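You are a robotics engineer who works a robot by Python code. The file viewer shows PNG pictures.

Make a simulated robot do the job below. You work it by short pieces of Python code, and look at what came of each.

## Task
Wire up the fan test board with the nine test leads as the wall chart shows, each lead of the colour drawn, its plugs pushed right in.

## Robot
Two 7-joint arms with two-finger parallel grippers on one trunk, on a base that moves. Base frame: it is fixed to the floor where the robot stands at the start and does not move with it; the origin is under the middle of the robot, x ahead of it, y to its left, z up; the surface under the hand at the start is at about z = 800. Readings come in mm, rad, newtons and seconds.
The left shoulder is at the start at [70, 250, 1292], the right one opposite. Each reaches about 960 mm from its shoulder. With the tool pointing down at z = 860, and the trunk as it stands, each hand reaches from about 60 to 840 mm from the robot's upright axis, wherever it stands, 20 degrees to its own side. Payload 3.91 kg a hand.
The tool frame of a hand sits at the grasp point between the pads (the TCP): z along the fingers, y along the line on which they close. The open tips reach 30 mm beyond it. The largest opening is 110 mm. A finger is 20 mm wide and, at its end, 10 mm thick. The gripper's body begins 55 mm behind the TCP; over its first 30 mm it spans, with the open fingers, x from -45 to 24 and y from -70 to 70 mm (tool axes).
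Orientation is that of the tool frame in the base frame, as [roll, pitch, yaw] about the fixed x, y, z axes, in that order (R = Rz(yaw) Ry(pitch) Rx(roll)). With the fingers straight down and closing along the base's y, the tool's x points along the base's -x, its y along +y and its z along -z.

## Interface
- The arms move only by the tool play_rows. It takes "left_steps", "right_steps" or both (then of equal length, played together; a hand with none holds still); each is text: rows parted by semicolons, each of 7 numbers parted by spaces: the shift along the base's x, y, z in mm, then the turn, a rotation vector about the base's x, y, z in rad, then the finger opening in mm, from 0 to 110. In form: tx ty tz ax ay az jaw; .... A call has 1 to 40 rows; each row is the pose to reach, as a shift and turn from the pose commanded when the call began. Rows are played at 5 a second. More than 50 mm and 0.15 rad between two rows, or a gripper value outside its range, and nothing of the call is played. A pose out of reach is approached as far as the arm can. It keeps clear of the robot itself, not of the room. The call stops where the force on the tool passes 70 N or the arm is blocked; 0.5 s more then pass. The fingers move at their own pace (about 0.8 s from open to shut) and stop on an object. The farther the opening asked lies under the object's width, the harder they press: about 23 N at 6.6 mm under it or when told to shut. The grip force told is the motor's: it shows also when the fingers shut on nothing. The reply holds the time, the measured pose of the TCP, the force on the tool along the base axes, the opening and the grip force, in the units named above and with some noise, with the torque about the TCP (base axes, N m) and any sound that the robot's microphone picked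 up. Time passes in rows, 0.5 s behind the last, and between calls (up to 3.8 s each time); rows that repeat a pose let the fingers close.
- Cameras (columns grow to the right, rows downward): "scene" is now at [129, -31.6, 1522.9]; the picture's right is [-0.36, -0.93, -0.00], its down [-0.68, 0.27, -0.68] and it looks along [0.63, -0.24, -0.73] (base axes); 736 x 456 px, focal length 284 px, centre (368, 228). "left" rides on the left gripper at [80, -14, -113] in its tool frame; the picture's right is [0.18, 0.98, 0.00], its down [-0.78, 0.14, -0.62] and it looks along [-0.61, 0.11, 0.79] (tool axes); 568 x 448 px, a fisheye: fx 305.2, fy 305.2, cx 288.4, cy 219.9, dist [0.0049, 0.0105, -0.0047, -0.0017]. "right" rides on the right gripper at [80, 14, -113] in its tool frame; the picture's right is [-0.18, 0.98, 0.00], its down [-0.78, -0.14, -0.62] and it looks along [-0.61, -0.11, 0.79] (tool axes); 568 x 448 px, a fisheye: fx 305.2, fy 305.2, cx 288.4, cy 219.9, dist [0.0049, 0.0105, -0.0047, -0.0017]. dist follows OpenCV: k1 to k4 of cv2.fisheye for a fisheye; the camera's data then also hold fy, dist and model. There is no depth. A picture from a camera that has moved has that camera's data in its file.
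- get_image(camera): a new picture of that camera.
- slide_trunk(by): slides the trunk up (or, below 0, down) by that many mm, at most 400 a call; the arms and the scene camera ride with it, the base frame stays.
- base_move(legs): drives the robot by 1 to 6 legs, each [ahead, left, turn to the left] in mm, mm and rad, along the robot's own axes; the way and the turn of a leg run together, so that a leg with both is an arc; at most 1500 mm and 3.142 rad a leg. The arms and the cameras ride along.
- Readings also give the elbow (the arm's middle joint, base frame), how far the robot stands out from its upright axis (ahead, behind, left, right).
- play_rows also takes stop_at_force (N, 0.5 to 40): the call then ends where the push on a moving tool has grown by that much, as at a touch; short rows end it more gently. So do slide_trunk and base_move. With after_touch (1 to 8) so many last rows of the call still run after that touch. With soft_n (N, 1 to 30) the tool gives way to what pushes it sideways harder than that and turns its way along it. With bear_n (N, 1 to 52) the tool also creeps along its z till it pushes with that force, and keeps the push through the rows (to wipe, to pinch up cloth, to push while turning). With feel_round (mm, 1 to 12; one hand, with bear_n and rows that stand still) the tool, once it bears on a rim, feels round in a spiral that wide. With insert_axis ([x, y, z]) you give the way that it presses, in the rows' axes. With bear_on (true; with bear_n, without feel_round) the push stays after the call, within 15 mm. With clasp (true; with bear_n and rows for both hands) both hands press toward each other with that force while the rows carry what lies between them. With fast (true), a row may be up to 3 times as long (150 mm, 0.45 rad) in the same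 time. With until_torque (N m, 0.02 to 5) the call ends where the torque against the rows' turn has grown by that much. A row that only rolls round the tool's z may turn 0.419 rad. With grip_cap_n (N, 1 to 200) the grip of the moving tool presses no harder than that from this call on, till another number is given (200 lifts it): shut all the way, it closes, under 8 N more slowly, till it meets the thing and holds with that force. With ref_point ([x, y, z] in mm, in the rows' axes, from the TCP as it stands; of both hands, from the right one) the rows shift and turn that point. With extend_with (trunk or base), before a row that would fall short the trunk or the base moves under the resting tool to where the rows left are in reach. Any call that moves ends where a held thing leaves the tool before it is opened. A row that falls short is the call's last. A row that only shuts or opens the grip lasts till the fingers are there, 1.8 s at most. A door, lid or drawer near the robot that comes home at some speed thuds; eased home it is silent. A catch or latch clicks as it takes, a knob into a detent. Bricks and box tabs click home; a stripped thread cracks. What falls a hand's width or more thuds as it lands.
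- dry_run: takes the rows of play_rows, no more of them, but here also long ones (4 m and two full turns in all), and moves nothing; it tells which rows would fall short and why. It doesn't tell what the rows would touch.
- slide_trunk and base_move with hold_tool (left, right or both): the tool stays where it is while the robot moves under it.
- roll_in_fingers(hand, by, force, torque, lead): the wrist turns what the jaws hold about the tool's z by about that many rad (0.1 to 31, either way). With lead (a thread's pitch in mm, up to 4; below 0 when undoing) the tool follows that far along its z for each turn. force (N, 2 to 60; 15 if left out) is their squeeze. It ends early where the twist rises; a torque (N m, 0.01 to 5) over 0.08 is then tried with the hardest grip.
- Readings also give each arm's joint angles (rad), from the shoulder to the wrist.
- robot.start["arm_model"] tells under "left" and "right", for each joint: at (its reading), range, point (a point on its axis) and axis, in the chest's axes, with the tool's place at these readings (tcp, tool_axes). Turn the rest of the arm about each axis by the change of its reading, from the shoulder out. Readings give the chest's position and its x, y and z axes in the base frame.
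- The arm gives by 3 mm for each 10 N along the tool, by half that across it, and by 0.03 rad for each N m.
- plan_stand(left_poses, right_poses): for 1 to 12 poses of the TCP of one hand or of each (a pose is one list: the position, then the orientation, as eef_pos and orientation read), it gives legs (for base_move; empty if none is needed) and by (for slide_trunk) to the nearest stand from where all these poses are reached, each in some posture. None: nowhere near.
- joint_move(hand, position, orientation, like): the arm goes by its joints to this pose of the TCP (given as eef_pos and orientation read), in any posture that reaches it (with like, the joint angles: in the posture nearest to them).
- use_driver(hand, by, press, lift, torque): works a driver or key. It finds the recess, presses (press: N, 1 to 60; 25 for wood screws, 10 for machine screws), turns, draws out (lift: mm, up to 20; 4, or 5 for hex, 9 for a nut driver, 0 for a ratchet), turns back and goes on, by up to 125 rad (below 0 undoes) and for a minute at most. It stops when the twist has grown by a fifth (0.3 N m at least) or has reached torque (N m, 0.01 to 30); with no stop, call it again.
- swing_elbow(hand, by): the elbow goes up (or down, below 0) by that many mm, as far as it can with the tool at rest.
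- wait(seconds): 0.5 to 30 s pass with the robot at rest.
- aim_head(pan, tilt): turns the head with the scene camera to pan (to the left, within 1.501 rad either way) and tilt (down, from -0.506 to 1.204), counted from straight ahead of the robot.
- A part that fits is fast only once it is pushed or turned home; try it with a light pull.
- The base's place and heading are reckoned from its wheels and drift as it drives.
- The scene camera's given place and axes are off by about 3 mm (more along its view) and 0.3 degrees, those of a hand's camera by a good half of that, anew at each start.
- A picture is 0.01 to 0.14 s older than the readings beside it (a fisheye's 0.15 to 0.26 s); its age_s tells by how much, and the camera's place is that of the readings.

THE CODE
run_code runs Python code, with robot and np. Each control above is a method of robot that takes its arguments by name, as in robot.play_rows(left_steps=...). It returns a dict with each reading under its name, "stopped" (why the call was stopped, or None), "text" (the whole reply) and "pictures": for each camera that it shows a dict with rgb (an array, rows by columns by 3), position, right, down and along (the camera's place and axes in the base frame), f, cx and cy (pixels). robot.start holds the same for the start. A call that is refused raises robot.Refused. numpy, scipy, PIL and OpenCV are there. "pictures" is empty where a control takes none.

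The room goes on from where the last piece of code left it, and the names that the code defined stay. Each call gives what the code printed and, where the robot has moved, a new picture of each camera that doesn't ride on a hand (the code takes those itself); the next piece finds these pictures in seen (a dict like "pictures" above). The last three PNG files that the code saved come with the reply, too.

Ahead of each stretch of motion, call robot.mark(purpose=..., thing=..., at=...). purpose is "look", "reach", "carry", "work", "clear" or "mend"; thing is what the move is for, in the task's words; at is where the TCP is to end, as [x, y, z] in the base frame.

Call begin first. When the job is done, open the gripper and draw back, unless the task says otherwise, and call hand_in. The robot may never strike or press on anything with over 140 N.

Request:
begin()

```text
The code runs in /workdir/runs/start0.
time: 0.0
left_eef_pos: [496.1, -71.2, 1274.9]
left_orientation: [3.142, -0.001, 3.141]
left_force: [0.0, 0.5, 0.7]
left_moment: [0.0, 0.01, -0.01]
left_width: 110.2
left_grasp_force: 0.1
left_joint angles: [1.937, 0.168, -1.538, 1.634, -1.206, 1.637, -1.658]
left_elbow: [441.3, 295.0, 1433.2]
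right_eef_pos: [368.6, -445.1, 1249.8]
right_orientation: [3.141, -0.001, -3.142]
right_force: [-0.4, 0.3, 0.4]
right_moment: [0.03, 0.02, 0.03]
right_width: 110.1
right_grasp_force: 0.1
right_joint angles: [0.716, 1.541, -0.229, 2.21, -1.286, 1.97, -2.431]
right_elbow: [94.6, -649.2, 1295.3]
trunk travel left (down, up): [-727.0, 213.0]
robot x, y, heading: [1.0, -0.2, 0.002]
stands out: [541.0, 290.0, 353.0, 726.0]
chest position: [4.3, -2.5, 1292.7]
chest axes: [[1.0, 0.0, -0.0031], [0.0, 1.0, 0.0019], [0.0031, -0.0019, 1.0]]
head pan, tilt: [-0.37, 0.822]
at 0 s; pictures: scene
```

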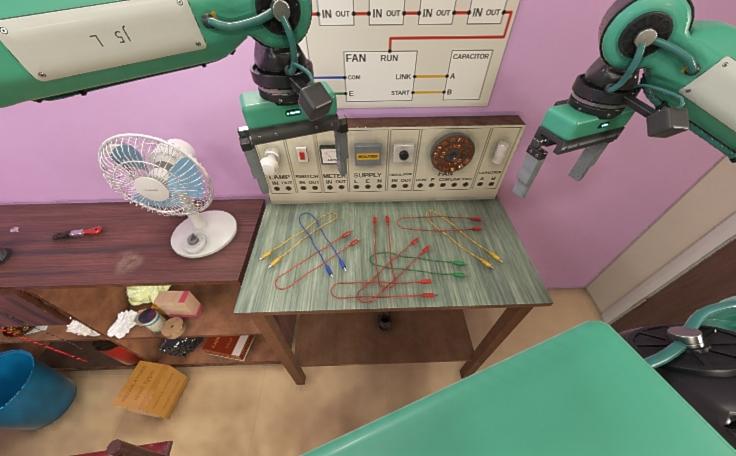

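```python
from PIL import Image
import json
print(robot.start.keys())
print(robot.start['arm_model'])
for c in ['scene','left','right']:
    r=robot.get_image(camera=c)
    p=r['pictures'][c]
    print(c,{k:v for k,v in p.items() if k!='rgb'})
    im=Image.fromarray(p['rgb'])
    im.resize((im.width*2,im.height*2),Image.LANCZOS).save(f'{c}0.png')
print(r.keys())
```

```text
dict_keys(['stopped', 'text', 'time', 'left_eef_pos', 'left_orientation', 'left_force', 'left_moment', 'left_width', 'left_grasp_force', 'left_joint angles', 'left_elbow', 'right_eef_pos', 'right_orientation', 'right_force', 'right_moment', 'right_width', 'right_grasp_force', 'right_joint angles', 'right_elbow', 'trunk travel left (down, up)', 'robot x, y, heading', 'stands out', 'chest position', 'chest axes', 'head pan, tilt', 'pictures', 'arm_model'])
{'left': {'at': [1.93644, 0.16808, -1.53851, 1.63328, -1.2062, 1.63747, -1.65789], 'range': [[-1.15192, 2.96706], [-0.40143, 2.56563], [-2.56563, 2.56563], [0.03491, 2.51327], [-2.86234, 2.86234], [-2.00713, 2.00713], [-3.00197, 3.00197]], 'point': [[66.0, 176.8, 0.2], [66.0, 252.4, 0.1], [176.3, 272.6, 42.7], [436.7, 299.9, 144.0], [465.5, 184.4, 159.4], [487.3, -65.7, 177.0], [487.5, -65.8, 122.0]], 'axis': [[0.0, -1.0, 0.0019], [-0.3605, 0.0018, 0.9328], [-0.9196, -0.1679, -0.3551], [0.3654, -0.0337, -0.9303], [-0.0865, 0.9938, -0.0699], [0.9962, 0.087, 0.0048], [-0.0051, 0.0029, 1.0]], 'slides': [False, False, False, False, False, False, False], 'tcp': [488.2, -66.2, -13.0], 'tool_axes': [[-1.0, 0.0, -0.0051], [0.0, 1.0, -0.0029], [0.0051, -0.0029, -1.0]]}, 'right': {'at': [0.71506, 1.54043, -0.22777, 2.20976, -1.28578, 1.97013, -2.43072], 'range': [[-1.15192, 2.96706], [-0.40143, 2.56563], [-2.56563, 2.56563], [0.03491, 2.51327], [-2.86234, 2.86234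], [-2.00713, 2.00713], [-3.00197, 3.00197]], 'point': [[66.0, -172.0, 0.9], [66.0, -247.6, 1.0], [68.4, -367.5, -1.5], [91.6, -647.2, 2.1], [184.9, -591.9, 53.6], [360.0, -440.4, 151.8], [360.3, -440.5, 96.8]], 'axis': [[0.0, -1.0, 0.0019], [-0.753, -0.0012, -0.658], [0.0199, -0.9996, -0.0209], [-0.4706, -0.0279, 0.8819], [0.6962, 0.6023, 0.3906], [-0.6525, 0.7578, -0.0055], [0.0051, -0.0029, -1.0]], 'slides': [False, False, False, False, False, False, False], 'tcp': [361.0, -440.9, -38.2], 'tool_axes': [[-1.0, 0.0, -0.0051], [0.0001, 1.0, -0.0029], [0.0051, -0.0029, -1.0]]}}
scene {'position': array([ 129. ,  -31.6, 1522.9]), 'right': array([-3.609e-01, -9.326e-01, -6.000e-04]), 'down': array([-0.6847,  0.2654, -0.6787]), 'along': array([ 0.6331, -0.2445, -0.7344]), 'f': 284.0, 'cx': 368.0, 'cy': 228.0, 'age_s': 0.023}
left {'position': array([ 417.6,  -85.1, 1388.7]), 'right': array([-1.785e-01,  9.840e-01,  2.000e-04]), 'down': array([0.7773, 0.1409, 0.6131]), 'along': array([ 0.6033,  0.1096, -0.79  ]), 'f': 305.2, 'cx': 288.4, 'cy': 219.9, 'fy': 305.2, 'dist': array([ 0.0049,  0.0105, -0.0047, -0.0017]), 'model': 'fisheye', 'age_s': 0.207}
right {'position': array([ 289. , -431.1, 1364.3]), 'right': array([1.78e-01, 9.84e-01, 8.00e-04]), 'down': array([ 0.7764, -0.141 ,  0.6144]), 'along': array([ 0.6047, -0.1087, -0.789 ]), 'f': 305.2, 'cx': 288.4, 'cy': 219.9, 'fy': 305.2, 'dist': array([ 0.0049,  0.0105, -0.0047, -0.0017]), 'model': 'fisheye', 'age_s': 0.242}
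dict_keys(['stopped', 'text', 'taken', 'pictures'])
at 0 s; pictures: scene0.png, left0.png, right0.png
```

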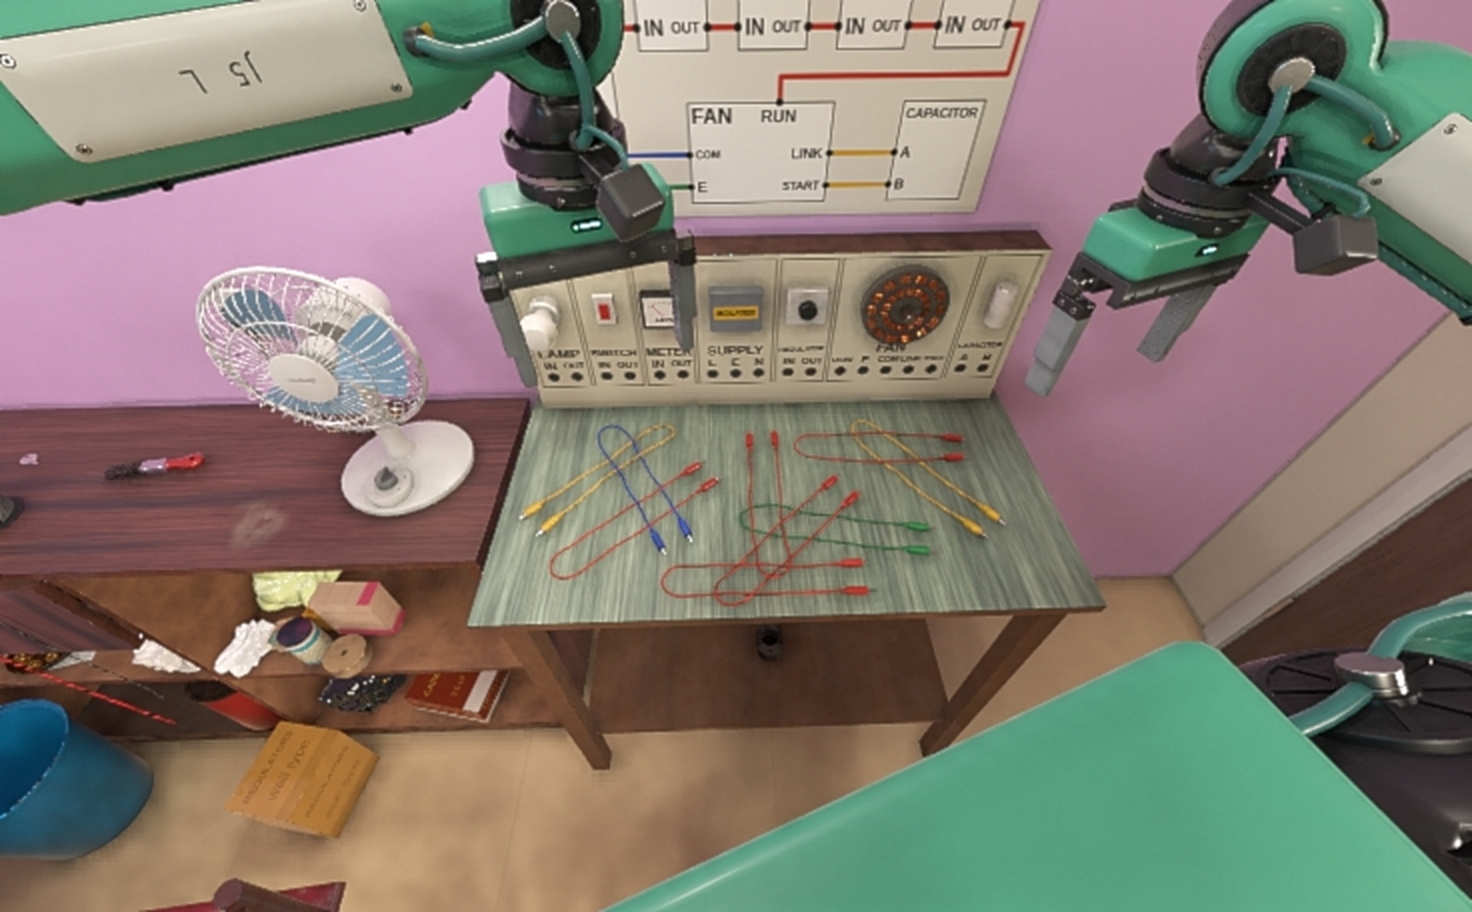

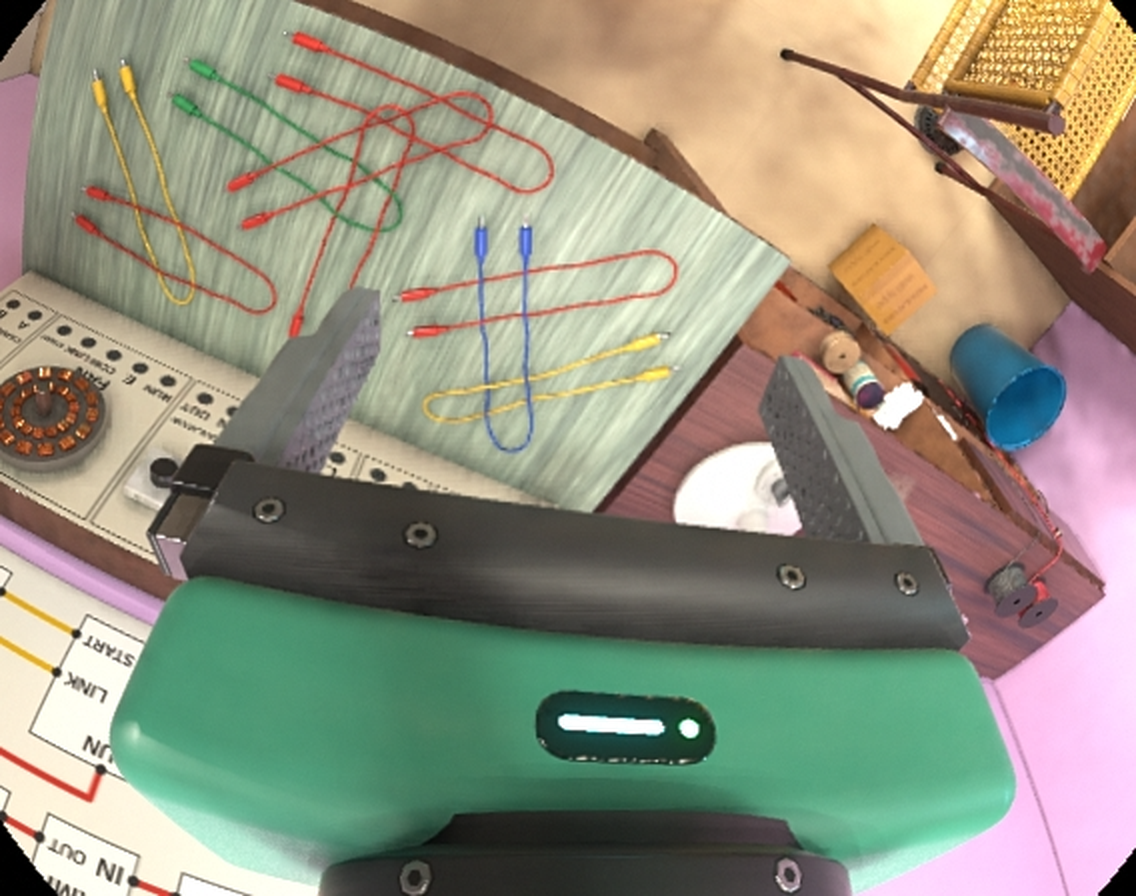

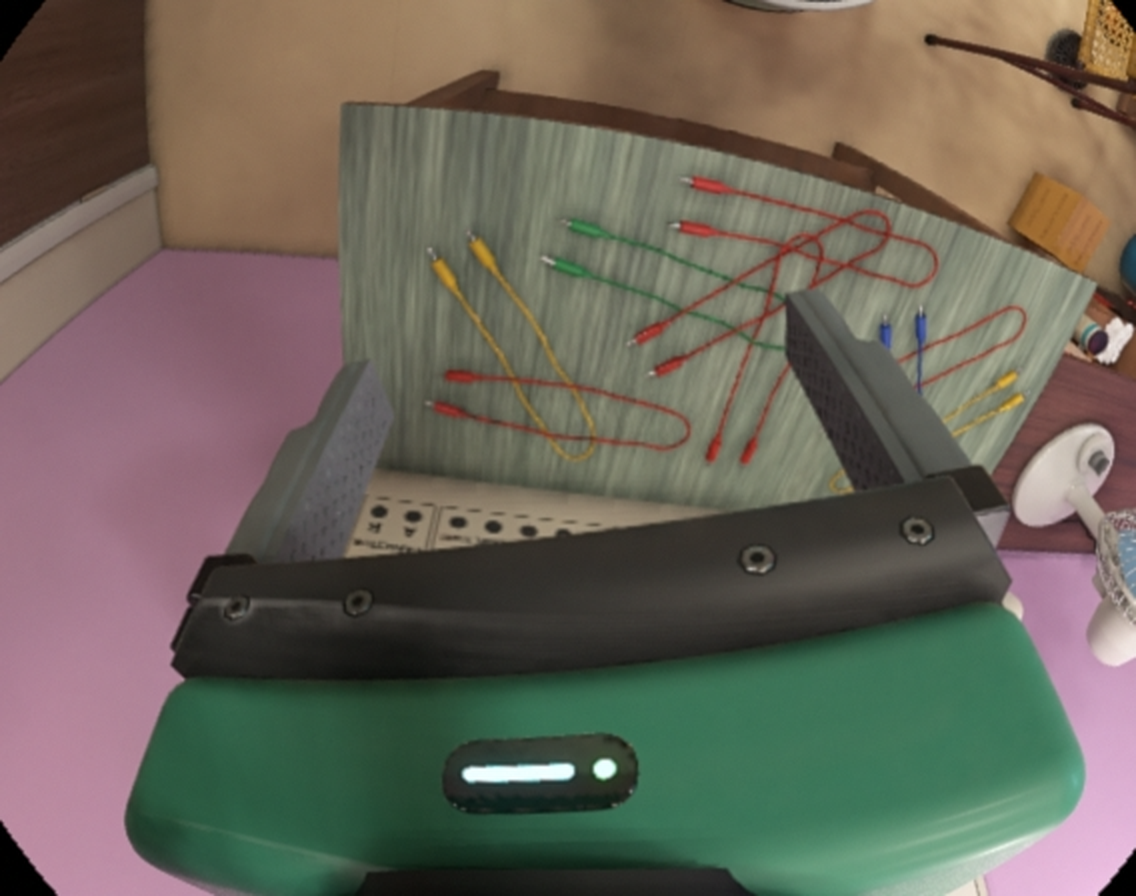

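```python
import cv2
from scipy.spatial.transform import Rotation as Rot
np.set_printoptions(precision=3,suppress=True,linewidth=160)
def pic(c):
    return robot.get_image(camera=c)['pictures'][c]
def ray(p,u,v):
    if 'dist' in p:
        K=np.array([[p['f'],0,p['cx']],[0,p['fy'],p['cy']],[0,0,1.]])
        xd=(u-p['cx'])/p['f']; yd=(v-p['cy'])/p['fy']
        td=np.hypot(xd,yd); k=p['dist']; t=td
        for i in range(30):
            f=t*(1+k[0]*t**2+k[1]*t**4+k[2]*t**6+k[3]*t**8)-td
            df=1+3*k[0]*t**2+5*k[1]*t**4+7*k[2]*t**6+9*k[3]*t**8
            t-=f/df
        s=np.sin(t)/max(td,1e-9)
        d=xd*s*p['right']+yd*s*p['down']+np.cos(t)*p['along']
    else:
        d=(u-p['cx'])/p['f']*p['right']+(v-p['cy'])/p['f']*p['down']+p['along']
    return np.array(p['position'],float),d/np.linalg.norm(d)
def proj(p,X):
    X=np.array(X,float); d=X-p['position']
    x=d@p['right'];y=d@p['down'];z=d@p['along']
    if 'dist' in p:
        r=np.hypot(x,y); t=np.arctan2(r,z);k=p['dist']
        td=t*(1+k[0]*t**2+k[1]*t**4+k[2]*t**6+k[3]*t**8)
        s=td/np.maximum(r,1e-9)
        return np.stack([p['cx']+p['f']*x*s,p['cy']+p['fy']*y*s],-1)
    return np.stack([p['cx']+p['f']*x/z,p['cy']+p['f']*y/z],-1)
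def onz(p,u,v,z):
    o,d=ray(p,u,v); return o+d*(z-o[2])/d[2]
def tri(obs):
    A=np.zeros((3,3));b=np.zeros(3);R=[]
    for p,u,v in obs:
        o,d=ray(p,u,v);M=np.eye(3)-np.outer(d,d);A+=M;b+=M@o;R.append((o,M))
    X=np.linalg.solve(A,b)
    return X,[round(float(np.linalg.norm(M@(X-o))),1) for o,M in R]
def avgpic(c,n=6):
    ps=[pic(c) for i in range(n)]
    p=dict(ps[-1]); p['rgb']=np.mean([q['rgb'].astype(float) for q in ps],0).round().astype(np.uint8)
    return p
def crop(p,x0,y0,x1,y1,s,name,grid=None):
    im=Image.fromarray(p['rgb'][y0:y1,x0:x1]).resize(((x1-x0)*s,(y1-y0)*s),Image.BICUBIC)
    im.save(name); return im
S0=avgpic('scene');L0=avgpic('left');R0=avgpic('right')
crop(S0,230,110,560,320,5,'a.png')
print('corner FL',tri([(S0,234.5,312.5),(L0,393.5,130),(R0,547.5,141)]))
print('corner FR',tri([(S0,552,303),(R0,171,51)]))
print('corner BR',onz(S0,497,199,800),'BL',onz(S0,270,204,800))
print('blue tip',tri([(S0,345,270),(L0,240.5,109),(R0,442,158)]))
print('green',tri([(S0,459,263),(L0,92.5,52.5),(R0,284,133.5)]))
print('sock B',tri([(S0,491.5,183.5),(L0,6.5,152),(R0,189.5,256)]))
print('sock A',tri([(S0,480.5,184),(L0,17.5,157.5),(R0,206.5,258)]))
print('sock START',tri([(S0,465.5,184.5),(L0,32,165),(R0,229,261)]))
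```

```text
corner FL (array([592.018, 176.486, 798.516]), [2.9, 4.2, 1.5])
corner FR (array([ 299.67 , -649.554,  799.264]), [2.7, 2.7])
corner BR [ 714.699 -786.923  800.   ] BL [999.996  27.02  800.   ]
blue tip (array([ 609.88 , -145.018,  804.174]), [2.6, 1.7, 1.0])
green (array([ 508.788, -478.953,  802.538]), [2.1, 1.6, 1.2])
sock B (array([ 731.463, -746.974,  870.305]), [2.7, 3.5, 1.0])
sock A (array([ 745.121, -708.429,  869.088]), [2.7, 3.4, 0.7])
sock START (array([ 761.978, -656.629,  870.029]), [2.0, 2.9, 1.1])
at 0 s; pictures: a.png
```

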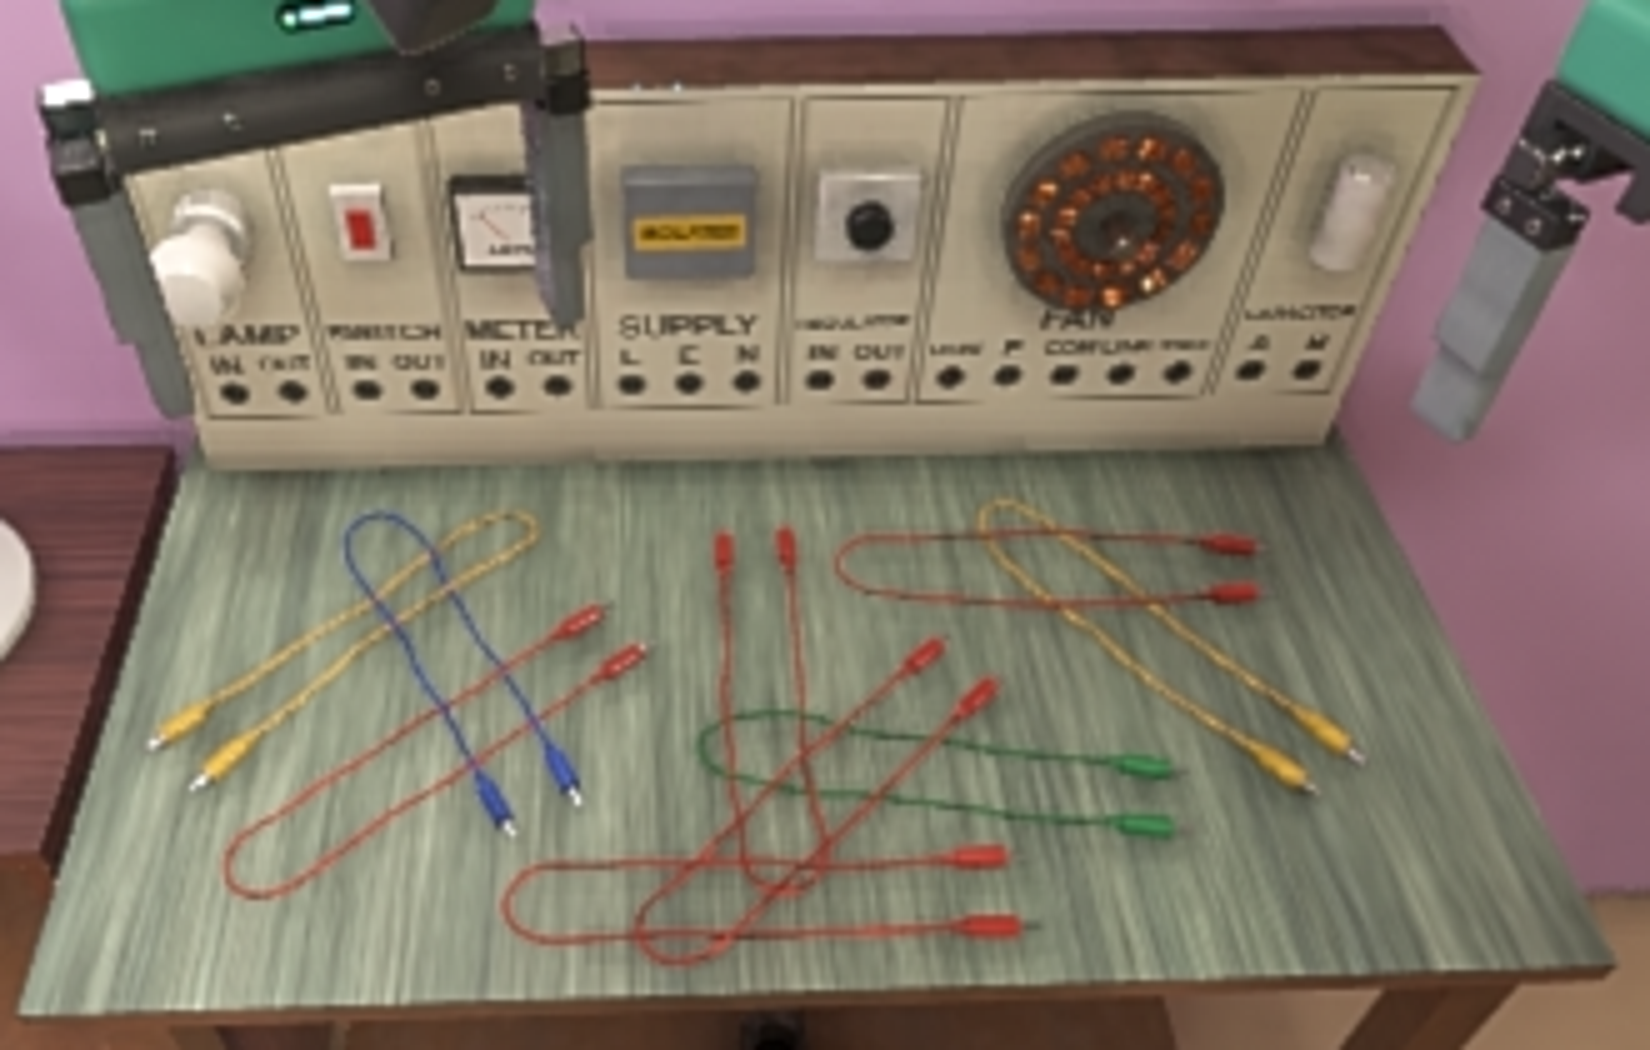

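```python
h0=-0.340
n0=np.array([np.cos(h0),np.sin(h0),0]);t0=np.array([-np.sin(h0),np.cos(h0),0])
def nt0(X): return np.array([X@n0,X@t0,X[2]])
for nm,uv in dict(corner=(585,288),wallfloor=(550,288),door=(602,318),legL=(301,383),legR=(465,376),shelfL=(300,365),shelfR=(470,358)).items():
    print(nm,nt0(onz(S0,*uv,0)))
print('R cam corner',nt0(onz(R0,81,125,0)),nt0(onz(R0,0,192,0)), 'base front',nt0(onz(R0,400,4,0)),nt0(onz(R0,400,4,200)))
# socket row
def onplane(p,u,v,n,d):
    o,r=ray(p,u,v); return o+r*(d-o@n)/(r@n)
su=[234,292,367,425,499,557,631,689,746,819,876,950,1007,1064,1121,1177,1250,1307]
sv=[393,392,390,389,386,385,384,383,381,380,379,377,375,375,373,372,370,369]
names=['LAMP_IN','LAMP_OUT','SW_IN','SW_OUT','MET_IN','MET_OUT','L','SE','N','REG_IN','REG_OUT','RUN','FE','COM','LINK','START','A','B']
for nm,u,v in zip(names,su,sv):
    print(nm,nt0(onplane(S0,230+(u+.5)/5-.5,110+(v+.5)/5-.5,n0,938)))
print('board top',nt0(onplane(S0,230+1478/5,110+73/5,n0,938)))
print('fan hub',tri([(S0,230+1122/5,110+240/5),(L0,22,198)]), nt0(tri([(S0,230+1122/5,110+240/5),(L0,22,198)])[0]))
X,e=tri([(S0,230+195/5,110+280/5),(R0,556,314)]);print('lamp?',nt0(X),e)
X,e=tri([(S0,230+870/5,110+226/5),(L0,81,234)]);print('knob',nt0(X),e)
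crop(L0,0,120,220,330,6,'a.png');crop(R0,400,120,568,360,6,'b.png');crop(S0,500,0,736,220,6,'c.png')
```

```text
corner [ 1000.88  -1336.723    -0.   ]
wallfloor [ 1007.2  -1123.21    -0.  ]
door [  808.182 -1327.007     0.   ]
legL [524.621 328.067   0.   ]
legR [ 532.225 -475.673    0.   ]
shelfL [607.405 343.885   0.   ]
shelfR [ 615.714 -523.446    0.   ]
R cam corner [ 1005.09  -1341.187    -0.   ] [ 1547.499 -2294.011     0.   ] base front [244.261 142.406   0.   ] [269.47   76.079 200.   ]
LAMP_IN [938.    318.938 871.555]
LAMP_OUT [938.    277.538 871.46 ]
SW_IN [938.    223.79  871.982]
SW_OUT [938.    182.247 871.887]
MET_IN [938.    128.981 873.342]
MET_OUT [938.     87.322 873.248]
L [938.     34.075 872.875]
SE [938.     -7.755 872.78 ]
N [938.    -48.908 873.619]
REG_IN [ 938.    -101.729  873.263]
REG_OUT [ 938.    -143.045  873.186]
RUN [ 938.    -196.701  873.73 ]
FE [ 938.    -238.007  874.573]
COM [ 938.    -279.683  873.576]
LINK [ 938.    -321.073  874.42 ]
START [ 938.    -361.975  874.361]
A [ 938.    -415.208  874.925]
B [ 938.    -456.984  874.849]
board top [ 938.    -491.413 1100.104]
fan hub (array([ 747.714, -561.6  , 1012.461]), [3.1, 3.1]) [ 892.197 -280.098 1012.461]
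lamp? [ 697.71  226.09 1150.62] [15.0, 15.0]
knob [ 877.187 -116.659 1036.194] [2.6, 2.6]
at 0 s; pictures: a.png, b.png, c.png
```

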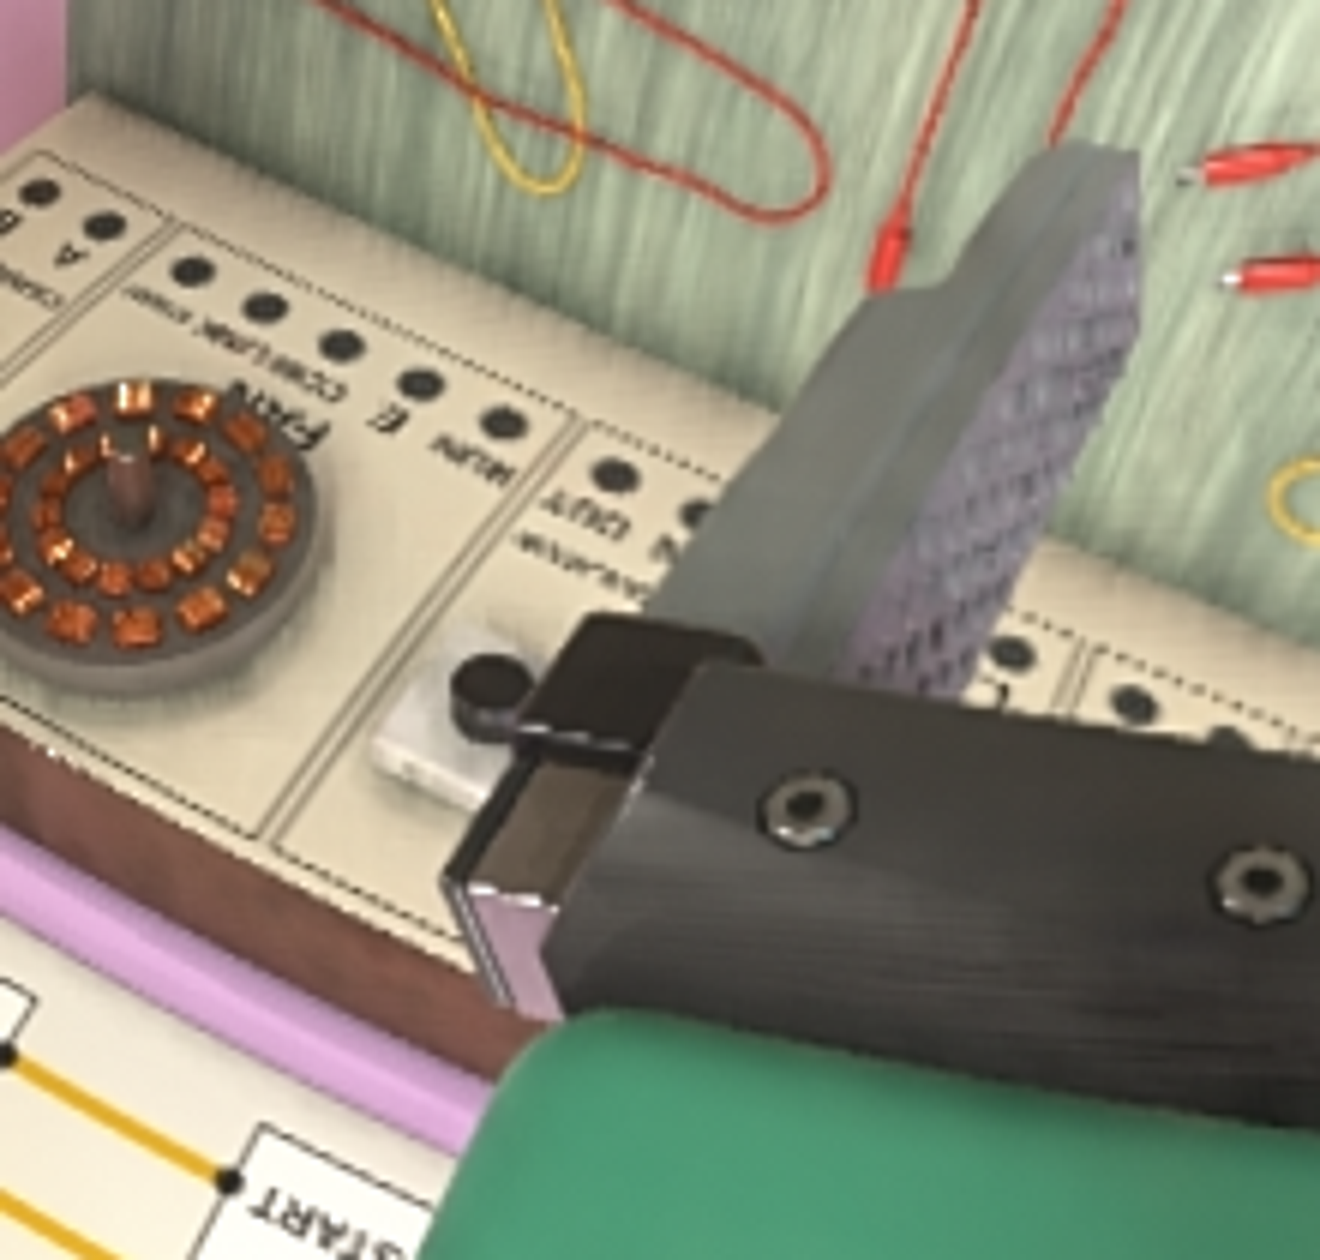

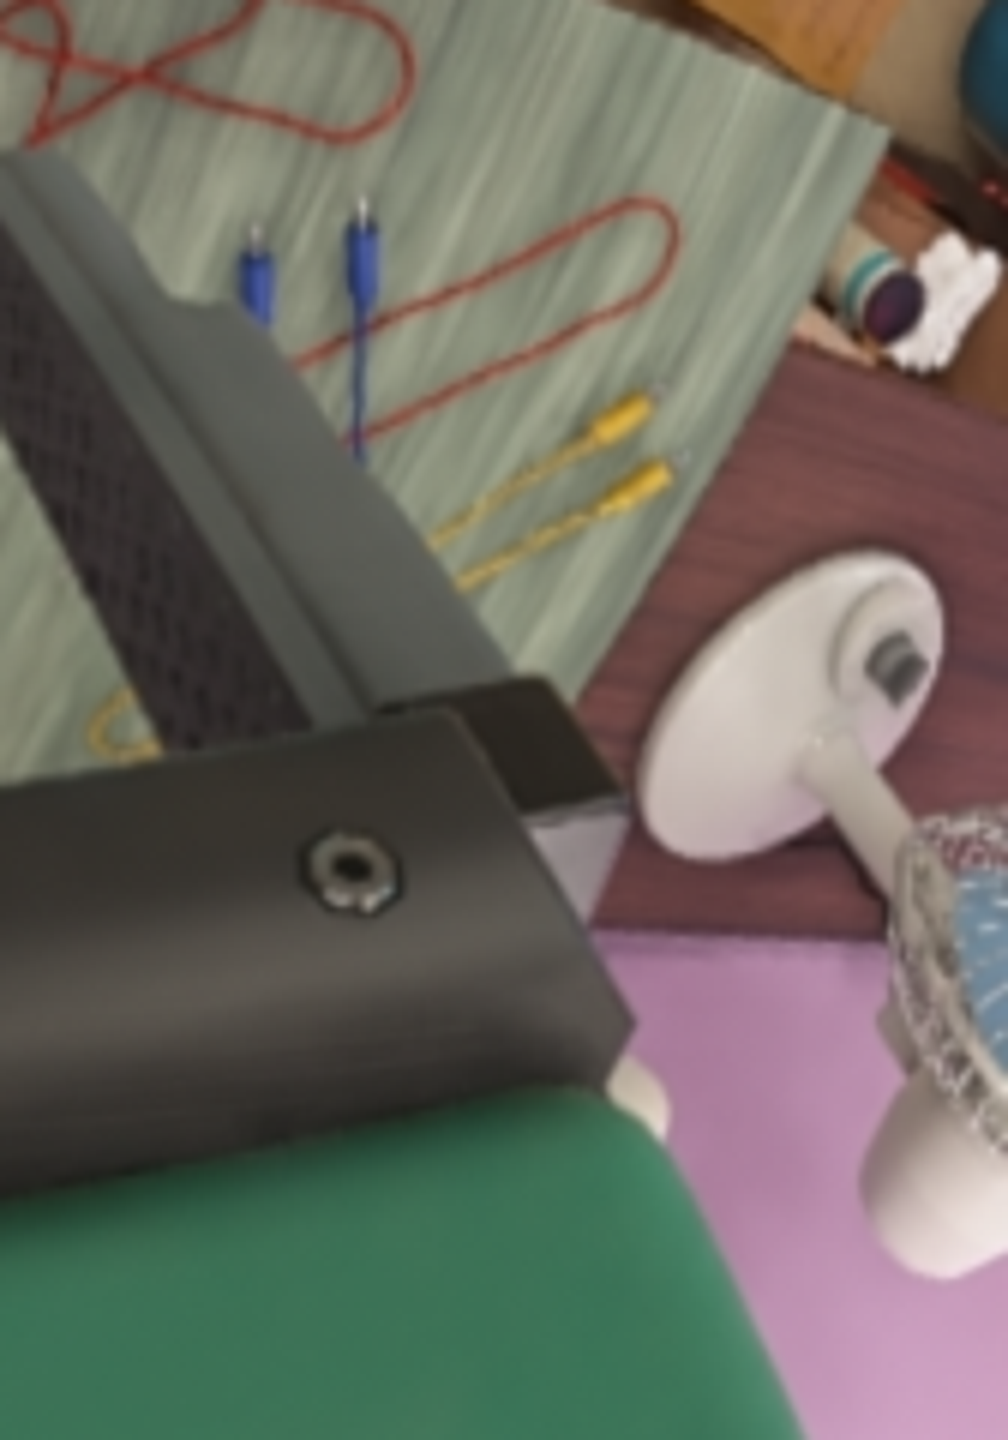

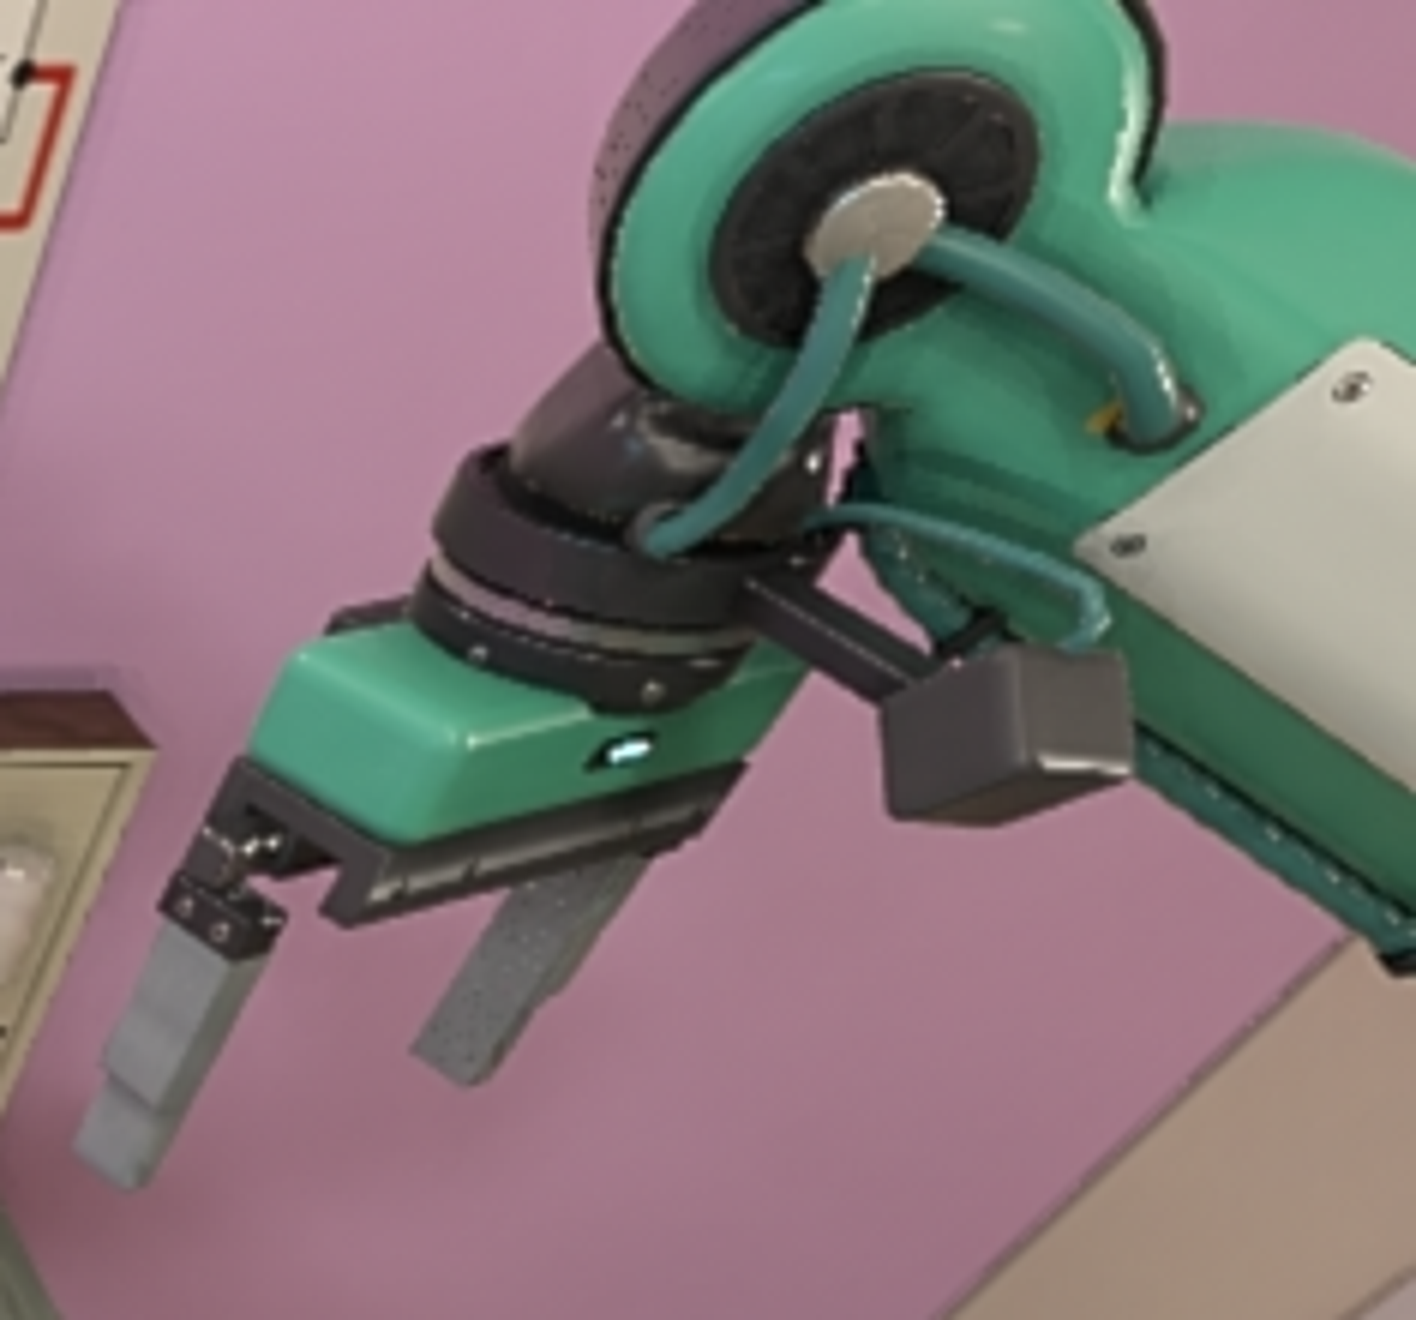

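```python
from scipy.optimize import least_squares
AM=robot.start['arm_model']
def rv(a,t):
    a=np.asarray(a,float);a=a/np.linalg.norm(a)
    K=np.array([[0,-a[2],a[1]],[a[2],0,-a[0]],[-a[1],a[0],0]])
    return np.eye(3)+np.sin(t)*K+(1-np.cos(t))*K@K
def fk(h,q,full=False):
    m=AM[h];R=np.eye(3);p=np.zeros(3);pts=[];ax=[]
    for i in range(7):
        P=np.array(m['point'][i]);pts.append(R@P+p);ax.append(R@np.array(m['axis'][i]))
        Ri=rv(m['axis'][i],q[i]-m['at'][i])
        p=p+R@(P-Ri@P);R=R@Ri
    T=R@np.array(m['tcp'])+p; A=R@np.array(m['tool_axes']).T
    return (T,A,np.array(pts),np.array(ax)) if full else (T,A)
for h in ['left','right']:
    T,A=fk(h,robot.start[h+'_joint angles']);print(T+robot.start['chest position'],A)
def toolR(psi,th,roll=0.):
    # psi: heading of the pin, th: lean from the vertical towards the pin, camera on the cable's side
    z=np.array([np.sin(th),0,-np.cos(th)]);y=np.array([0,1.,0]);x=np.cross(y,z)
    return rv([0,0,1],psi)@rv([1,0,0],roll)@np.stack([x,y,z],1)
def ik(h,P,R,q0,wn=0.02,qref=None,it=60):
    q=np.array(q0,float);lim=np.array(AM[h]['range'])
    for k in range(it):
        T,A,pts,ax=fk(h,q,True)
        e=np.r_[(P-T)/300,Rot.from_matrix(R@A.T).as_rotvec()]
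        J=np.vstack([np.cross(ax,T-pts).T/300,ax.T])
        Ji=J.T@np.linalg.inv(J@J.T+1e-4*np.eye(6))
        mid=lim.mean(1);half=(lim[:,1]-lim[:,0])/2
        g=-((q-mid)/half)**5*wn*5
        if qref is not None: g=g+wn*(qref-q)
        dq=Ji@e+(np.eye(7)-Ji@J)@g
        dq*=min(1,0.3/np.abs(dq).max())
        q=np.clip(q+dq,lim[:,0],lim[:,1])
    T,A,pts,ax=fk(h,q,True)
    return q,np.linalg.norm(P-T),np.linalg.norm(Rot.from_matrix(R@A.T).as_rotvec()),pts
# plugs in table frame from first picture (crop px)
plg=dict(Y1a=((205,707),(153,746)),Y1b=((247,747),(194,788)),Ba=((484,780),(511,833)),Bb=((553,752),(578,803)),R1a=((562,631),(610,605)),R1b=((604,672),(650,645)),
R2a=((724,572),(724,528)),R2b=((787,565),(785,520)),R3a=((912,667),(950,635)),R3b=((962,710),(1000,675)),R4a=((955,858),(1020,856)),R4b=((965,926),(1038,926)),Ga=((1120,764),(1187,771)),Gb=((1120,823),(1190,829)),
R5a=((1210,543),(1265,547)),R5b=((1215,595),(1268,592)),Y2a=((1308,720),(1362,762)),Y2b=((1260,757),(1315,793)))
PL={}
for k,(a,b) in plg.items():
    a=nt0(onz(S0,230+(a[0]+.5)/5-.5,110+(a[1]+.5)/5-.5,807));b=nt0(onz(S0,230+(b[0]+.5)/5-.5,110+(b[1]+.5)/5-.5,807))
    d=b-a;psi=np.arctan2(d[1],d[0]);c=a+d/np.linalg.norm(d)*16
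    PL[k]=(c,psi);print(k,c,round(np.degrees(psi)),round(np.linalg.norm(d)))
```

```text
[ 492.156  -68.899 1280.018] [[-1.     0.001  0.006]
 [ 0.001  1.    -0.004]
 [-0.006 -0.004 -1.   ]]
[ 365.222 -443.481 1254.481] [[-1.     0.     0.005]
 [-0.     1.    -0.004]
 [-0.005 -0.004 -1.   ]]
Y1a [690.671 318.752 807.   ] 139 40
Y1b [658.164 286.218 807.   ] 139 40
Ba [626.328 119.141 807.   ] -154 43
Bb [645.933  78.384 807.   ] -157 42
R1a [769.756  69.323 807.   ] -55 39
R1b [733.624  40.945 807.   ] -54 38
R2a [827.713 -29.168 807.   ] -3 43
R2b [833.144 -73.436 807.   ] -2 45
R3a [ 733.231 -159.369  807.   ] -47 40
R3b [ 697.015 -186.268  807.   ] -46 40
R4a [ 577.155 -169.28   807.   ] -90 38
R4b [ 532.106 -168.017  807.   ] -92 41
Ga [ 638.551 -281.289  807.   ] -99 40
Gb [ 596.162 -271.281  807.   ] -98 41
R5a [ 827.652 -389.929  807.   ] -98 38
R5b [ 780.723 -379.622  807.   ] -87 37
Y2a [ 658.277 -401.521  807.   ] -146 40
Y2b [ 632.007 -364.242  807.   ] -138 37
at 0 s; pictures: none, as the robot has not moved
```

```python
TH=np.radians(45)
SK0={nm:nt0(onplane(S0,230+(u+.5)/5-.5,110+(v+.5)/5-.5,n0,938)) for nm,u,v in zip(names,su,sv)}
def tcp_for(c,psi,th):
    R=toolR(psi,th); return c-R@np.array([5,0,27.]),R
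def flipq(q):
    q=np.array(q,float);q[4]+=np.pi if q[4]<0 else -np.pi;q[5]*=-1;q[6]+=np.pi if q[6]<0 else -np.pi;return q
def margin(h,q):
    lim=np.array(AM[h]['range']);m=np.minimum(q-lim[:,0],lim[:,1]-q);return m.min(),m.argmin()+1
def survey(nb,zc,th=TH):
    C=np.array([nb+4,-69,zc])
    for h in ['left','right']:
        s=1 if h=='left' else -1
        P,R=tcp_for(np.array([850,-69+s*150,900.]),0,th)
        q0,e,er,pts=ik(h,P-C,R,flipq(robot.start[h+'_joint angles']),it=200)
        print(h,'home',q0,round(e,1),pts[3]+C)
        for k,(c,psi) in list(PL.items())[::2]+[(k,(SK0[k]-[22,0,0],0)) for k in ['LAMP_IN','MET_IN','N','RUN','B']]:
            q=q0
            for a in np.linspace(0,1,8)[1:]:
                P,R=tcp_for(np.array([850,-69+s*150,900.])*(1-a)+a*c,psi*a,th)
                q,e,er,pts=ik(h,P-C,R,q,it=20)
            print('  ',k,q,'e',round(e),round(er,2),'m %.2f j%d'%margin(h,q),'elbow',(pts[3]+C).round())
survey(120,1292)
```

```text
left home [ 0.926  0.546 -1.267  1.58   0.329 -1.116  1.15 ] 0.0 [ 475.493  374.378 1086.107]
   Y1a [ 0.613 -0.044  0.204  0.989 -0.809 -2.007  2.103] e 11 0.06 m 0.00 j6 elbow [437. 169. 977.]
   Ba [ 0.948  0.568 -1.389  1.198  1.821 -1.64  -2.131] e 0 0.0 m 0.37 j6 elbow [ 475.  382. 1093.]
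   R1a [ 0.917  0.726 -1.474  1.494  1.299 -0.434 -0.271] e 0 0.0 m 1.02 j4 elbow [ 440.  434. 1104.]
   R2a [ 0.748  0.277 -1.213  1.365  0.085 -1.067  1.154] e 0 0.0 m 0.68 j2 elbow [ 461.  274. 1012.]
   R3a [ 0.795  0.293 -1.381  1.475  0.486 -0.721  0.513] e 0 0.0 m 0.69 j2 elbow [ 471.  279. 1023.]
   R4a [ 0.887  0.417 -1.603  1.674  1.186 -0.598 -0.39 ] e 0 0.0 m 0.82 j2 elbow [ 480.  327. 1056.]
   Ga [ 0.902  0.073 -1.478  1.208  1.507 -0.765 -0.859] e 0 0.0 m 0.47 j2 elbow [ 506.  192. 1046.]
   R5a [ 0.957 -0.279 -1.19   0.335  1.631 -0.942 -1.351] e 136 0.12 m 0.12 j2 elbow [ 505.   55. 1081.]
   Y2a [ 0.996 -0.283 -1.316  0.335  1.698 -1.424 -1.851] e 174 0.22 m 0.12 j2 elbow [ 511.   53. 1092.]
   LAMP_IN [ 0.887  0.77  -1.124  1.251  0.669 -0.687  0.676] e 0 0.0 m 1.17 j2 elbow [ 429.  448. 1110.]
   MET_IN [ 0.894  0.495 -1.143  1.311  0.378 -0.935  0.945] e 0 0.0 m 0.90 j2 elbow [ 477.  357. 1073.]
   N [ 0.949  0.151 -1.214  1.119  0.241 -1.051  1.086] e 0 0.0 m 0.55 j2 elbow [ 519.  225. 1067.]
   RUN [ 1.039 -0.221 -1.3    0.692  0.226 -0.987  1.174] e 0 0.0 m 0.18 j2 elbow [ 526.   76. 1102.]
   B [ 1.098 -0.294 -1.456  0.335  0.252 -1.072  1.342] e 378 0.4 m 0.11 j2 elbow [ 527.   48. 1124.]
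right home [ 0.736  0.473 -0.977  1.581  0.238 -1.164  0.941] 0.0 [ 443.116 -484.566 1032.124]
   Y1a [ 0.981 -0.279 -1.275  0.335  1.666 -1.33  -1.729] e 218 0.27 m 0.12 j2 elbow [ 509. -188. 1088.]
   Ba [ 1.012 -0.401 -0.209  0.035  0.022 -1.879  3.002] e 198 0.17 m 0.00 j2 elbow [ 512. -157. 1116.]
   R1a [ 0.922 -0.401 -1.178  0.221 -0.056 -1.508  2.004] e 178 0.22 m 0.00 j2 elbow [ 483. -144. 1082.]
   R2a [ 0.723  0.056 -1.148  1.201 -0.047 -1.154  1.202] e 0 0.0 m 0.46 j2 elbow [ 462. -321.  999.]
   R3a [ 0.432  0.021 -0.816  1.412 -0.462 -1.703  1.523] e 0 0.0 m 0.30 j6 elbow [ 371. -311.  936.]
   R4a [ 0.077 -0.37  -0.391  1.511 -1.093 -1.953  1.736] e 0 0.0 m 0.03 j2 elbow [ 238. -166.  925.]
   Ga [ 0.237 -0.288 -0.14   1.445 -1.033 -1.914  1.696] e 0 0.0 m 0.09 j6 elbow [ 300. -201.  926.]
   R5a [ 0.809  0.036 -0.441  0.678 -0.386 -1.738  1.935] e 0 0.0 m 0.27 j6 elbow [ 493. -323. 1031.]
   Y2a [ 0.643 -0.332  0.633  1.1   -1.274 -1.953  2.063] e 0 0.0 m 0.05 j6 elbow [ 433. -198.  998.]
   LAMP_IN [ 1.085 -0.295 -1.389  0.335  0.189 -1.067  1.327] e 374 0.4 m 0.11 j2 elbow [ 525. -182. 1121.]
   MET_IN [ 1.108 -0.401 -1.273  0.187  0.233 -0.793  1.146] e 118 0.13 m 0.00 j2 elbow [ 516. -143. 1138.]
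   N [ 0.917  0.049 -1.131  1.044  0.165 -1.062  1.047] e 0 0.0 m 0.45 j2 elbow [ 514. -319. 1057.]
   RUN [ 0.832  0.336 -1.019  1.268  0.256 -1.018  0.904] e 0 0.0 m 0.74 j2 elbow [ 481. -433. 1044.]
   B [ 0.784  0.728 -0.919  1.25   0.643 -0.743  0.549] e 0 0.0 m 1.13 j2 elbow [ 418. -571. 1084.]
at 0 s; pictures: none, as the robot has not moved
```

```python
def survey2(nb,tb,zc,th=TH,h='left',verbose=False,hd=0.):
    C=np.array([nb+4,tb,zc]);Rb=rv([0,0,1],hd)
    H=np.array([780,-50,930.])
    P,R=tcp_for(H,0,th)
    q0,e,er,pts=ik(h,Rb.T@(P-C),Rb.T@R,[0.926,0.546,-1.267,1.58,0.329,-1.116,1.15],it=60)
    out=[]
    for k,(c,psi) in list(PL.items())[::2]+[(k,(SK0[k]-[22,0,0],0)) for k in ['LAMP_IN','N','B']]:
        q=q0
        for a in np.linspace(0,1,6)[1:]:
            P,R=tcp_for(H*(1-a)+a*c,psi*a,th)
            q,e,er,pts=ik(h,Rb.T@(P-C),Rb.T@R,q,it=12)
        out.append((k,margin(h,q)[0] if e<3 else -e/100))
        if verbose: print('  ',k,q,'e',round(e),round(er,2),'m %.2f j%d'%margin(h,q),'elbow',(Rb@pts[3]+C).round())
    return out
for nb in [130,190]:
  for tb in [-300,-380]:
    for zc in [1200,1292,1380]:
        o=survey2(nb,tb,zc);print(nb,tb,zc,' '.join('%s %.2f'%x for x in o))
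```

```text
130 -300 1200 Y1a 0.01 Ba 0.15 R1a 0.93 R2a 0.80 R3a 0.65 R4a 0.50 Ga 0.77 R5a 0.52 Y2a 0.50 LAMP_IN 0.96 N 0.99 B 0.19
130 -300 1292 Y1a 0.14 Ba 0.24 R1a 0.82 R2a 0.97 R3a 0.83 R4a 0.68 Ga 0.94 R5a 0.40 Y2a 0.42 LAMP_IN 0.77 N 1.01 B 0.11
130 -300 1380 Y1a -0.15 Ba 0.47 R1a 0.24 R2a 1.03 R3a 0.94 R4a 0.05 Ga 0.03 R5a -0.35 Y2a 0.22 LAMP_IN 0.40 N 0.92 B -0.58
130 -380 1200 Y1a 0.14 Ba 0.08 R1a 0.81 R2a 0.83 R3a 0.67 R4a 0.54 Ga 0.74 R5a 0.68 Y2a 0.48 LAMP_IN 0.63 N 1.03 B 0.40
130 -380 1292 Y1a 0.17 Ba 0.17 R1a 0.76 R2a 1.01 R3a 0.85 R4a 0.71 Ga 0.92 R5a 0.57 Y2a 0.55 LAMP_IN 0.26 N 1.13 B 0.34
130 -380 1380 Y1a -0.42 Ba 0.31 R1a 0.38 R2a 1.14 R3a 0.74 R4a 0.08 Ga 0.07 R5a -0.09 Y2a 0.42 LAMP_IN -0.63 N 1.03 B 0.24
190 -300 1200 Y1a 0.01 Ba 0.21 R1a 0.82 R2a 0.61 R3a 0.48 R4a 0.34 Ga 0.59 R5a 0.66 Y2a 0.59 LAMP_IN 1.22 N 0.80 B 0.28
190 -300 1292 Y1a 0.04 Ba 0.33 R1a 0.76 R2a 0.79 R3a 0.66 R4a 0.53 Ga 0.77 R5a 0.58 Y2a 0.53 LAMP_IN 1.06 N 0.93 B 0.22
190 -300 1380 Y1a 0.24 Ba 0.57 R1a 0.29 R2a 1.01 R3a 0.88 R4a 0.16 Ga 0.01 R5a 0.43 Y2a 0.29 LAMP_IN 0.82 N 1.03 B 0.13
190 -380 1200 Y1a 0.09 Ba 0.13 R1a 0.72 R2a 0.65 R3a 0.50 R4a 0.38 Ga 0.57 R5a 0.81 Y2a 0.58 LAMP_IN 0.96 N 0.82 B 0.47
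190 -380 1292 Y1a 0.21 Ba 0.25 R1a 0.65 R2a 0.82 R3a 0.68 R4a 0.57 Ga 0.74 R5a 0.74 Y2a 0.66 LAMP_IN 0.77 N 0.95 B 0.42
190 -380 1380 Y1a 0.25 Ba 0.50 R1a 0.39 R2a 1.05 R3a 0.90 R4a 0.10 Ga 0.02 R5a 0.21 Y2a 0.30 LAMP_IN 0.39 N 1.14 B 0.35
at 0 s; pictures: none, as the robot has not moved
```

```python
def show(r,keys=('stopped','time','left_eef_pos','left_orientation','left_force','left_moment','left_width','left_grasp_force','left_joint angles','left_elbow')):
    print(' | '.join(f"{k.replace('left_','')}: {r.get(k)}" for k in keys))
    for l in r['text'].split('\n'):
        if not any(l.startswith(s) for s in ('time','left_','right_','trunk travel','robot x','stands out','chest','head pan')): print('  >>',l)
D=165*n0-340*t0-np.array([1,-0.2,0]); th=h0-0.002
v=rv([0,0,1],-th/2)@D*(th/2)/np.sin(th/2)
end=D+rv([0,0,1],th)@np.array([495,-71,1275.])
robot.mark(purpose='reach',thing='test leads on the bench',at=end.round().tolist())
r=robot.base_move(legs=[[float(v[0]),float(v[1]),float(th)]])
print(r['text']);last=r
```

```text
time: 3.1
left_eef_pos: [483.1, -609.8, 1275.2]
left_orientation: [3.14, -0.001, 2.798]
left_force: [0.5, 0.0, -0.5]
left_moment: [-0.05, -0.04, -0.01]
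left_width: 110.2
left_grasp_force: 0.2
left_joint angles: [1.937, 0.169, -1.538, 1.634, -1.204, 1.639, -1.658]
left_elbow: [556.2, -243.1, 1436.2]
right_eef_pos: [235.9, -920.2, 1250.0]
right_orientation: [3.141, -0.002, 2.797]
right_force: [0.2, 0.2, -0.1]
right_moment: [-0.03, -0.01, -0.03]
right_width: 110.1
right_grasp_force: 0.1
right_joint angles: [0.717, 1.538, -0.227, 2.21, -1.285, 1.974, -2.428]
right_elbow: [-89.6, -1021.2, 1292.5]
trunk travel left (down, up): [-727.0, 213.0]
robot x, y, heading: [37.4, -378.5, -0.346]
stands out: [541.0, 290.0, 354.0, 726.0]
chest position: [43.2, -379.6, 1292.9]
chest axes: [[0.9414, -0.3374, -0.0031], [0.3374, 0.9414, 0.0016], [0.0024, -0.0025, 1.0]]
head pan, tilt: [-0.37, 0.822]
at 3 s; pictures: scene
```

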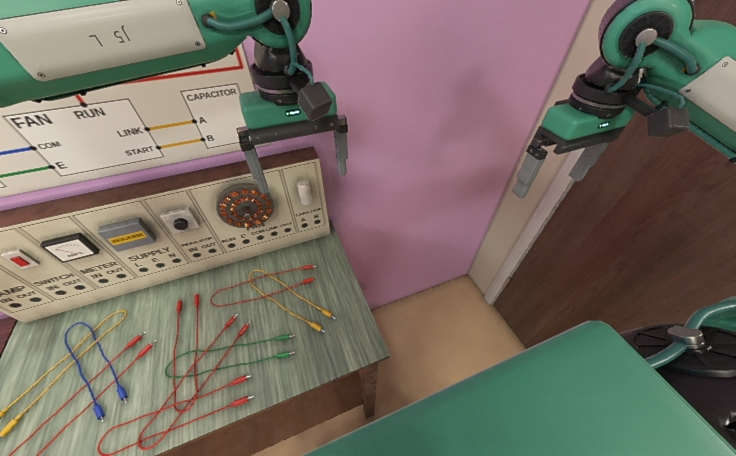

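```python
S1=avgpic('scene');L1=avgpic('left');R1=avgpic('right')
crop(L1,100,0,568,300,3,'a.png');crop(S1,0,140,400,456,4,'b.png');crop(R1,200,0,568,300,3,'c.png')
```

```text
at 3 s; pictures: a.png, b.png, c.png
```

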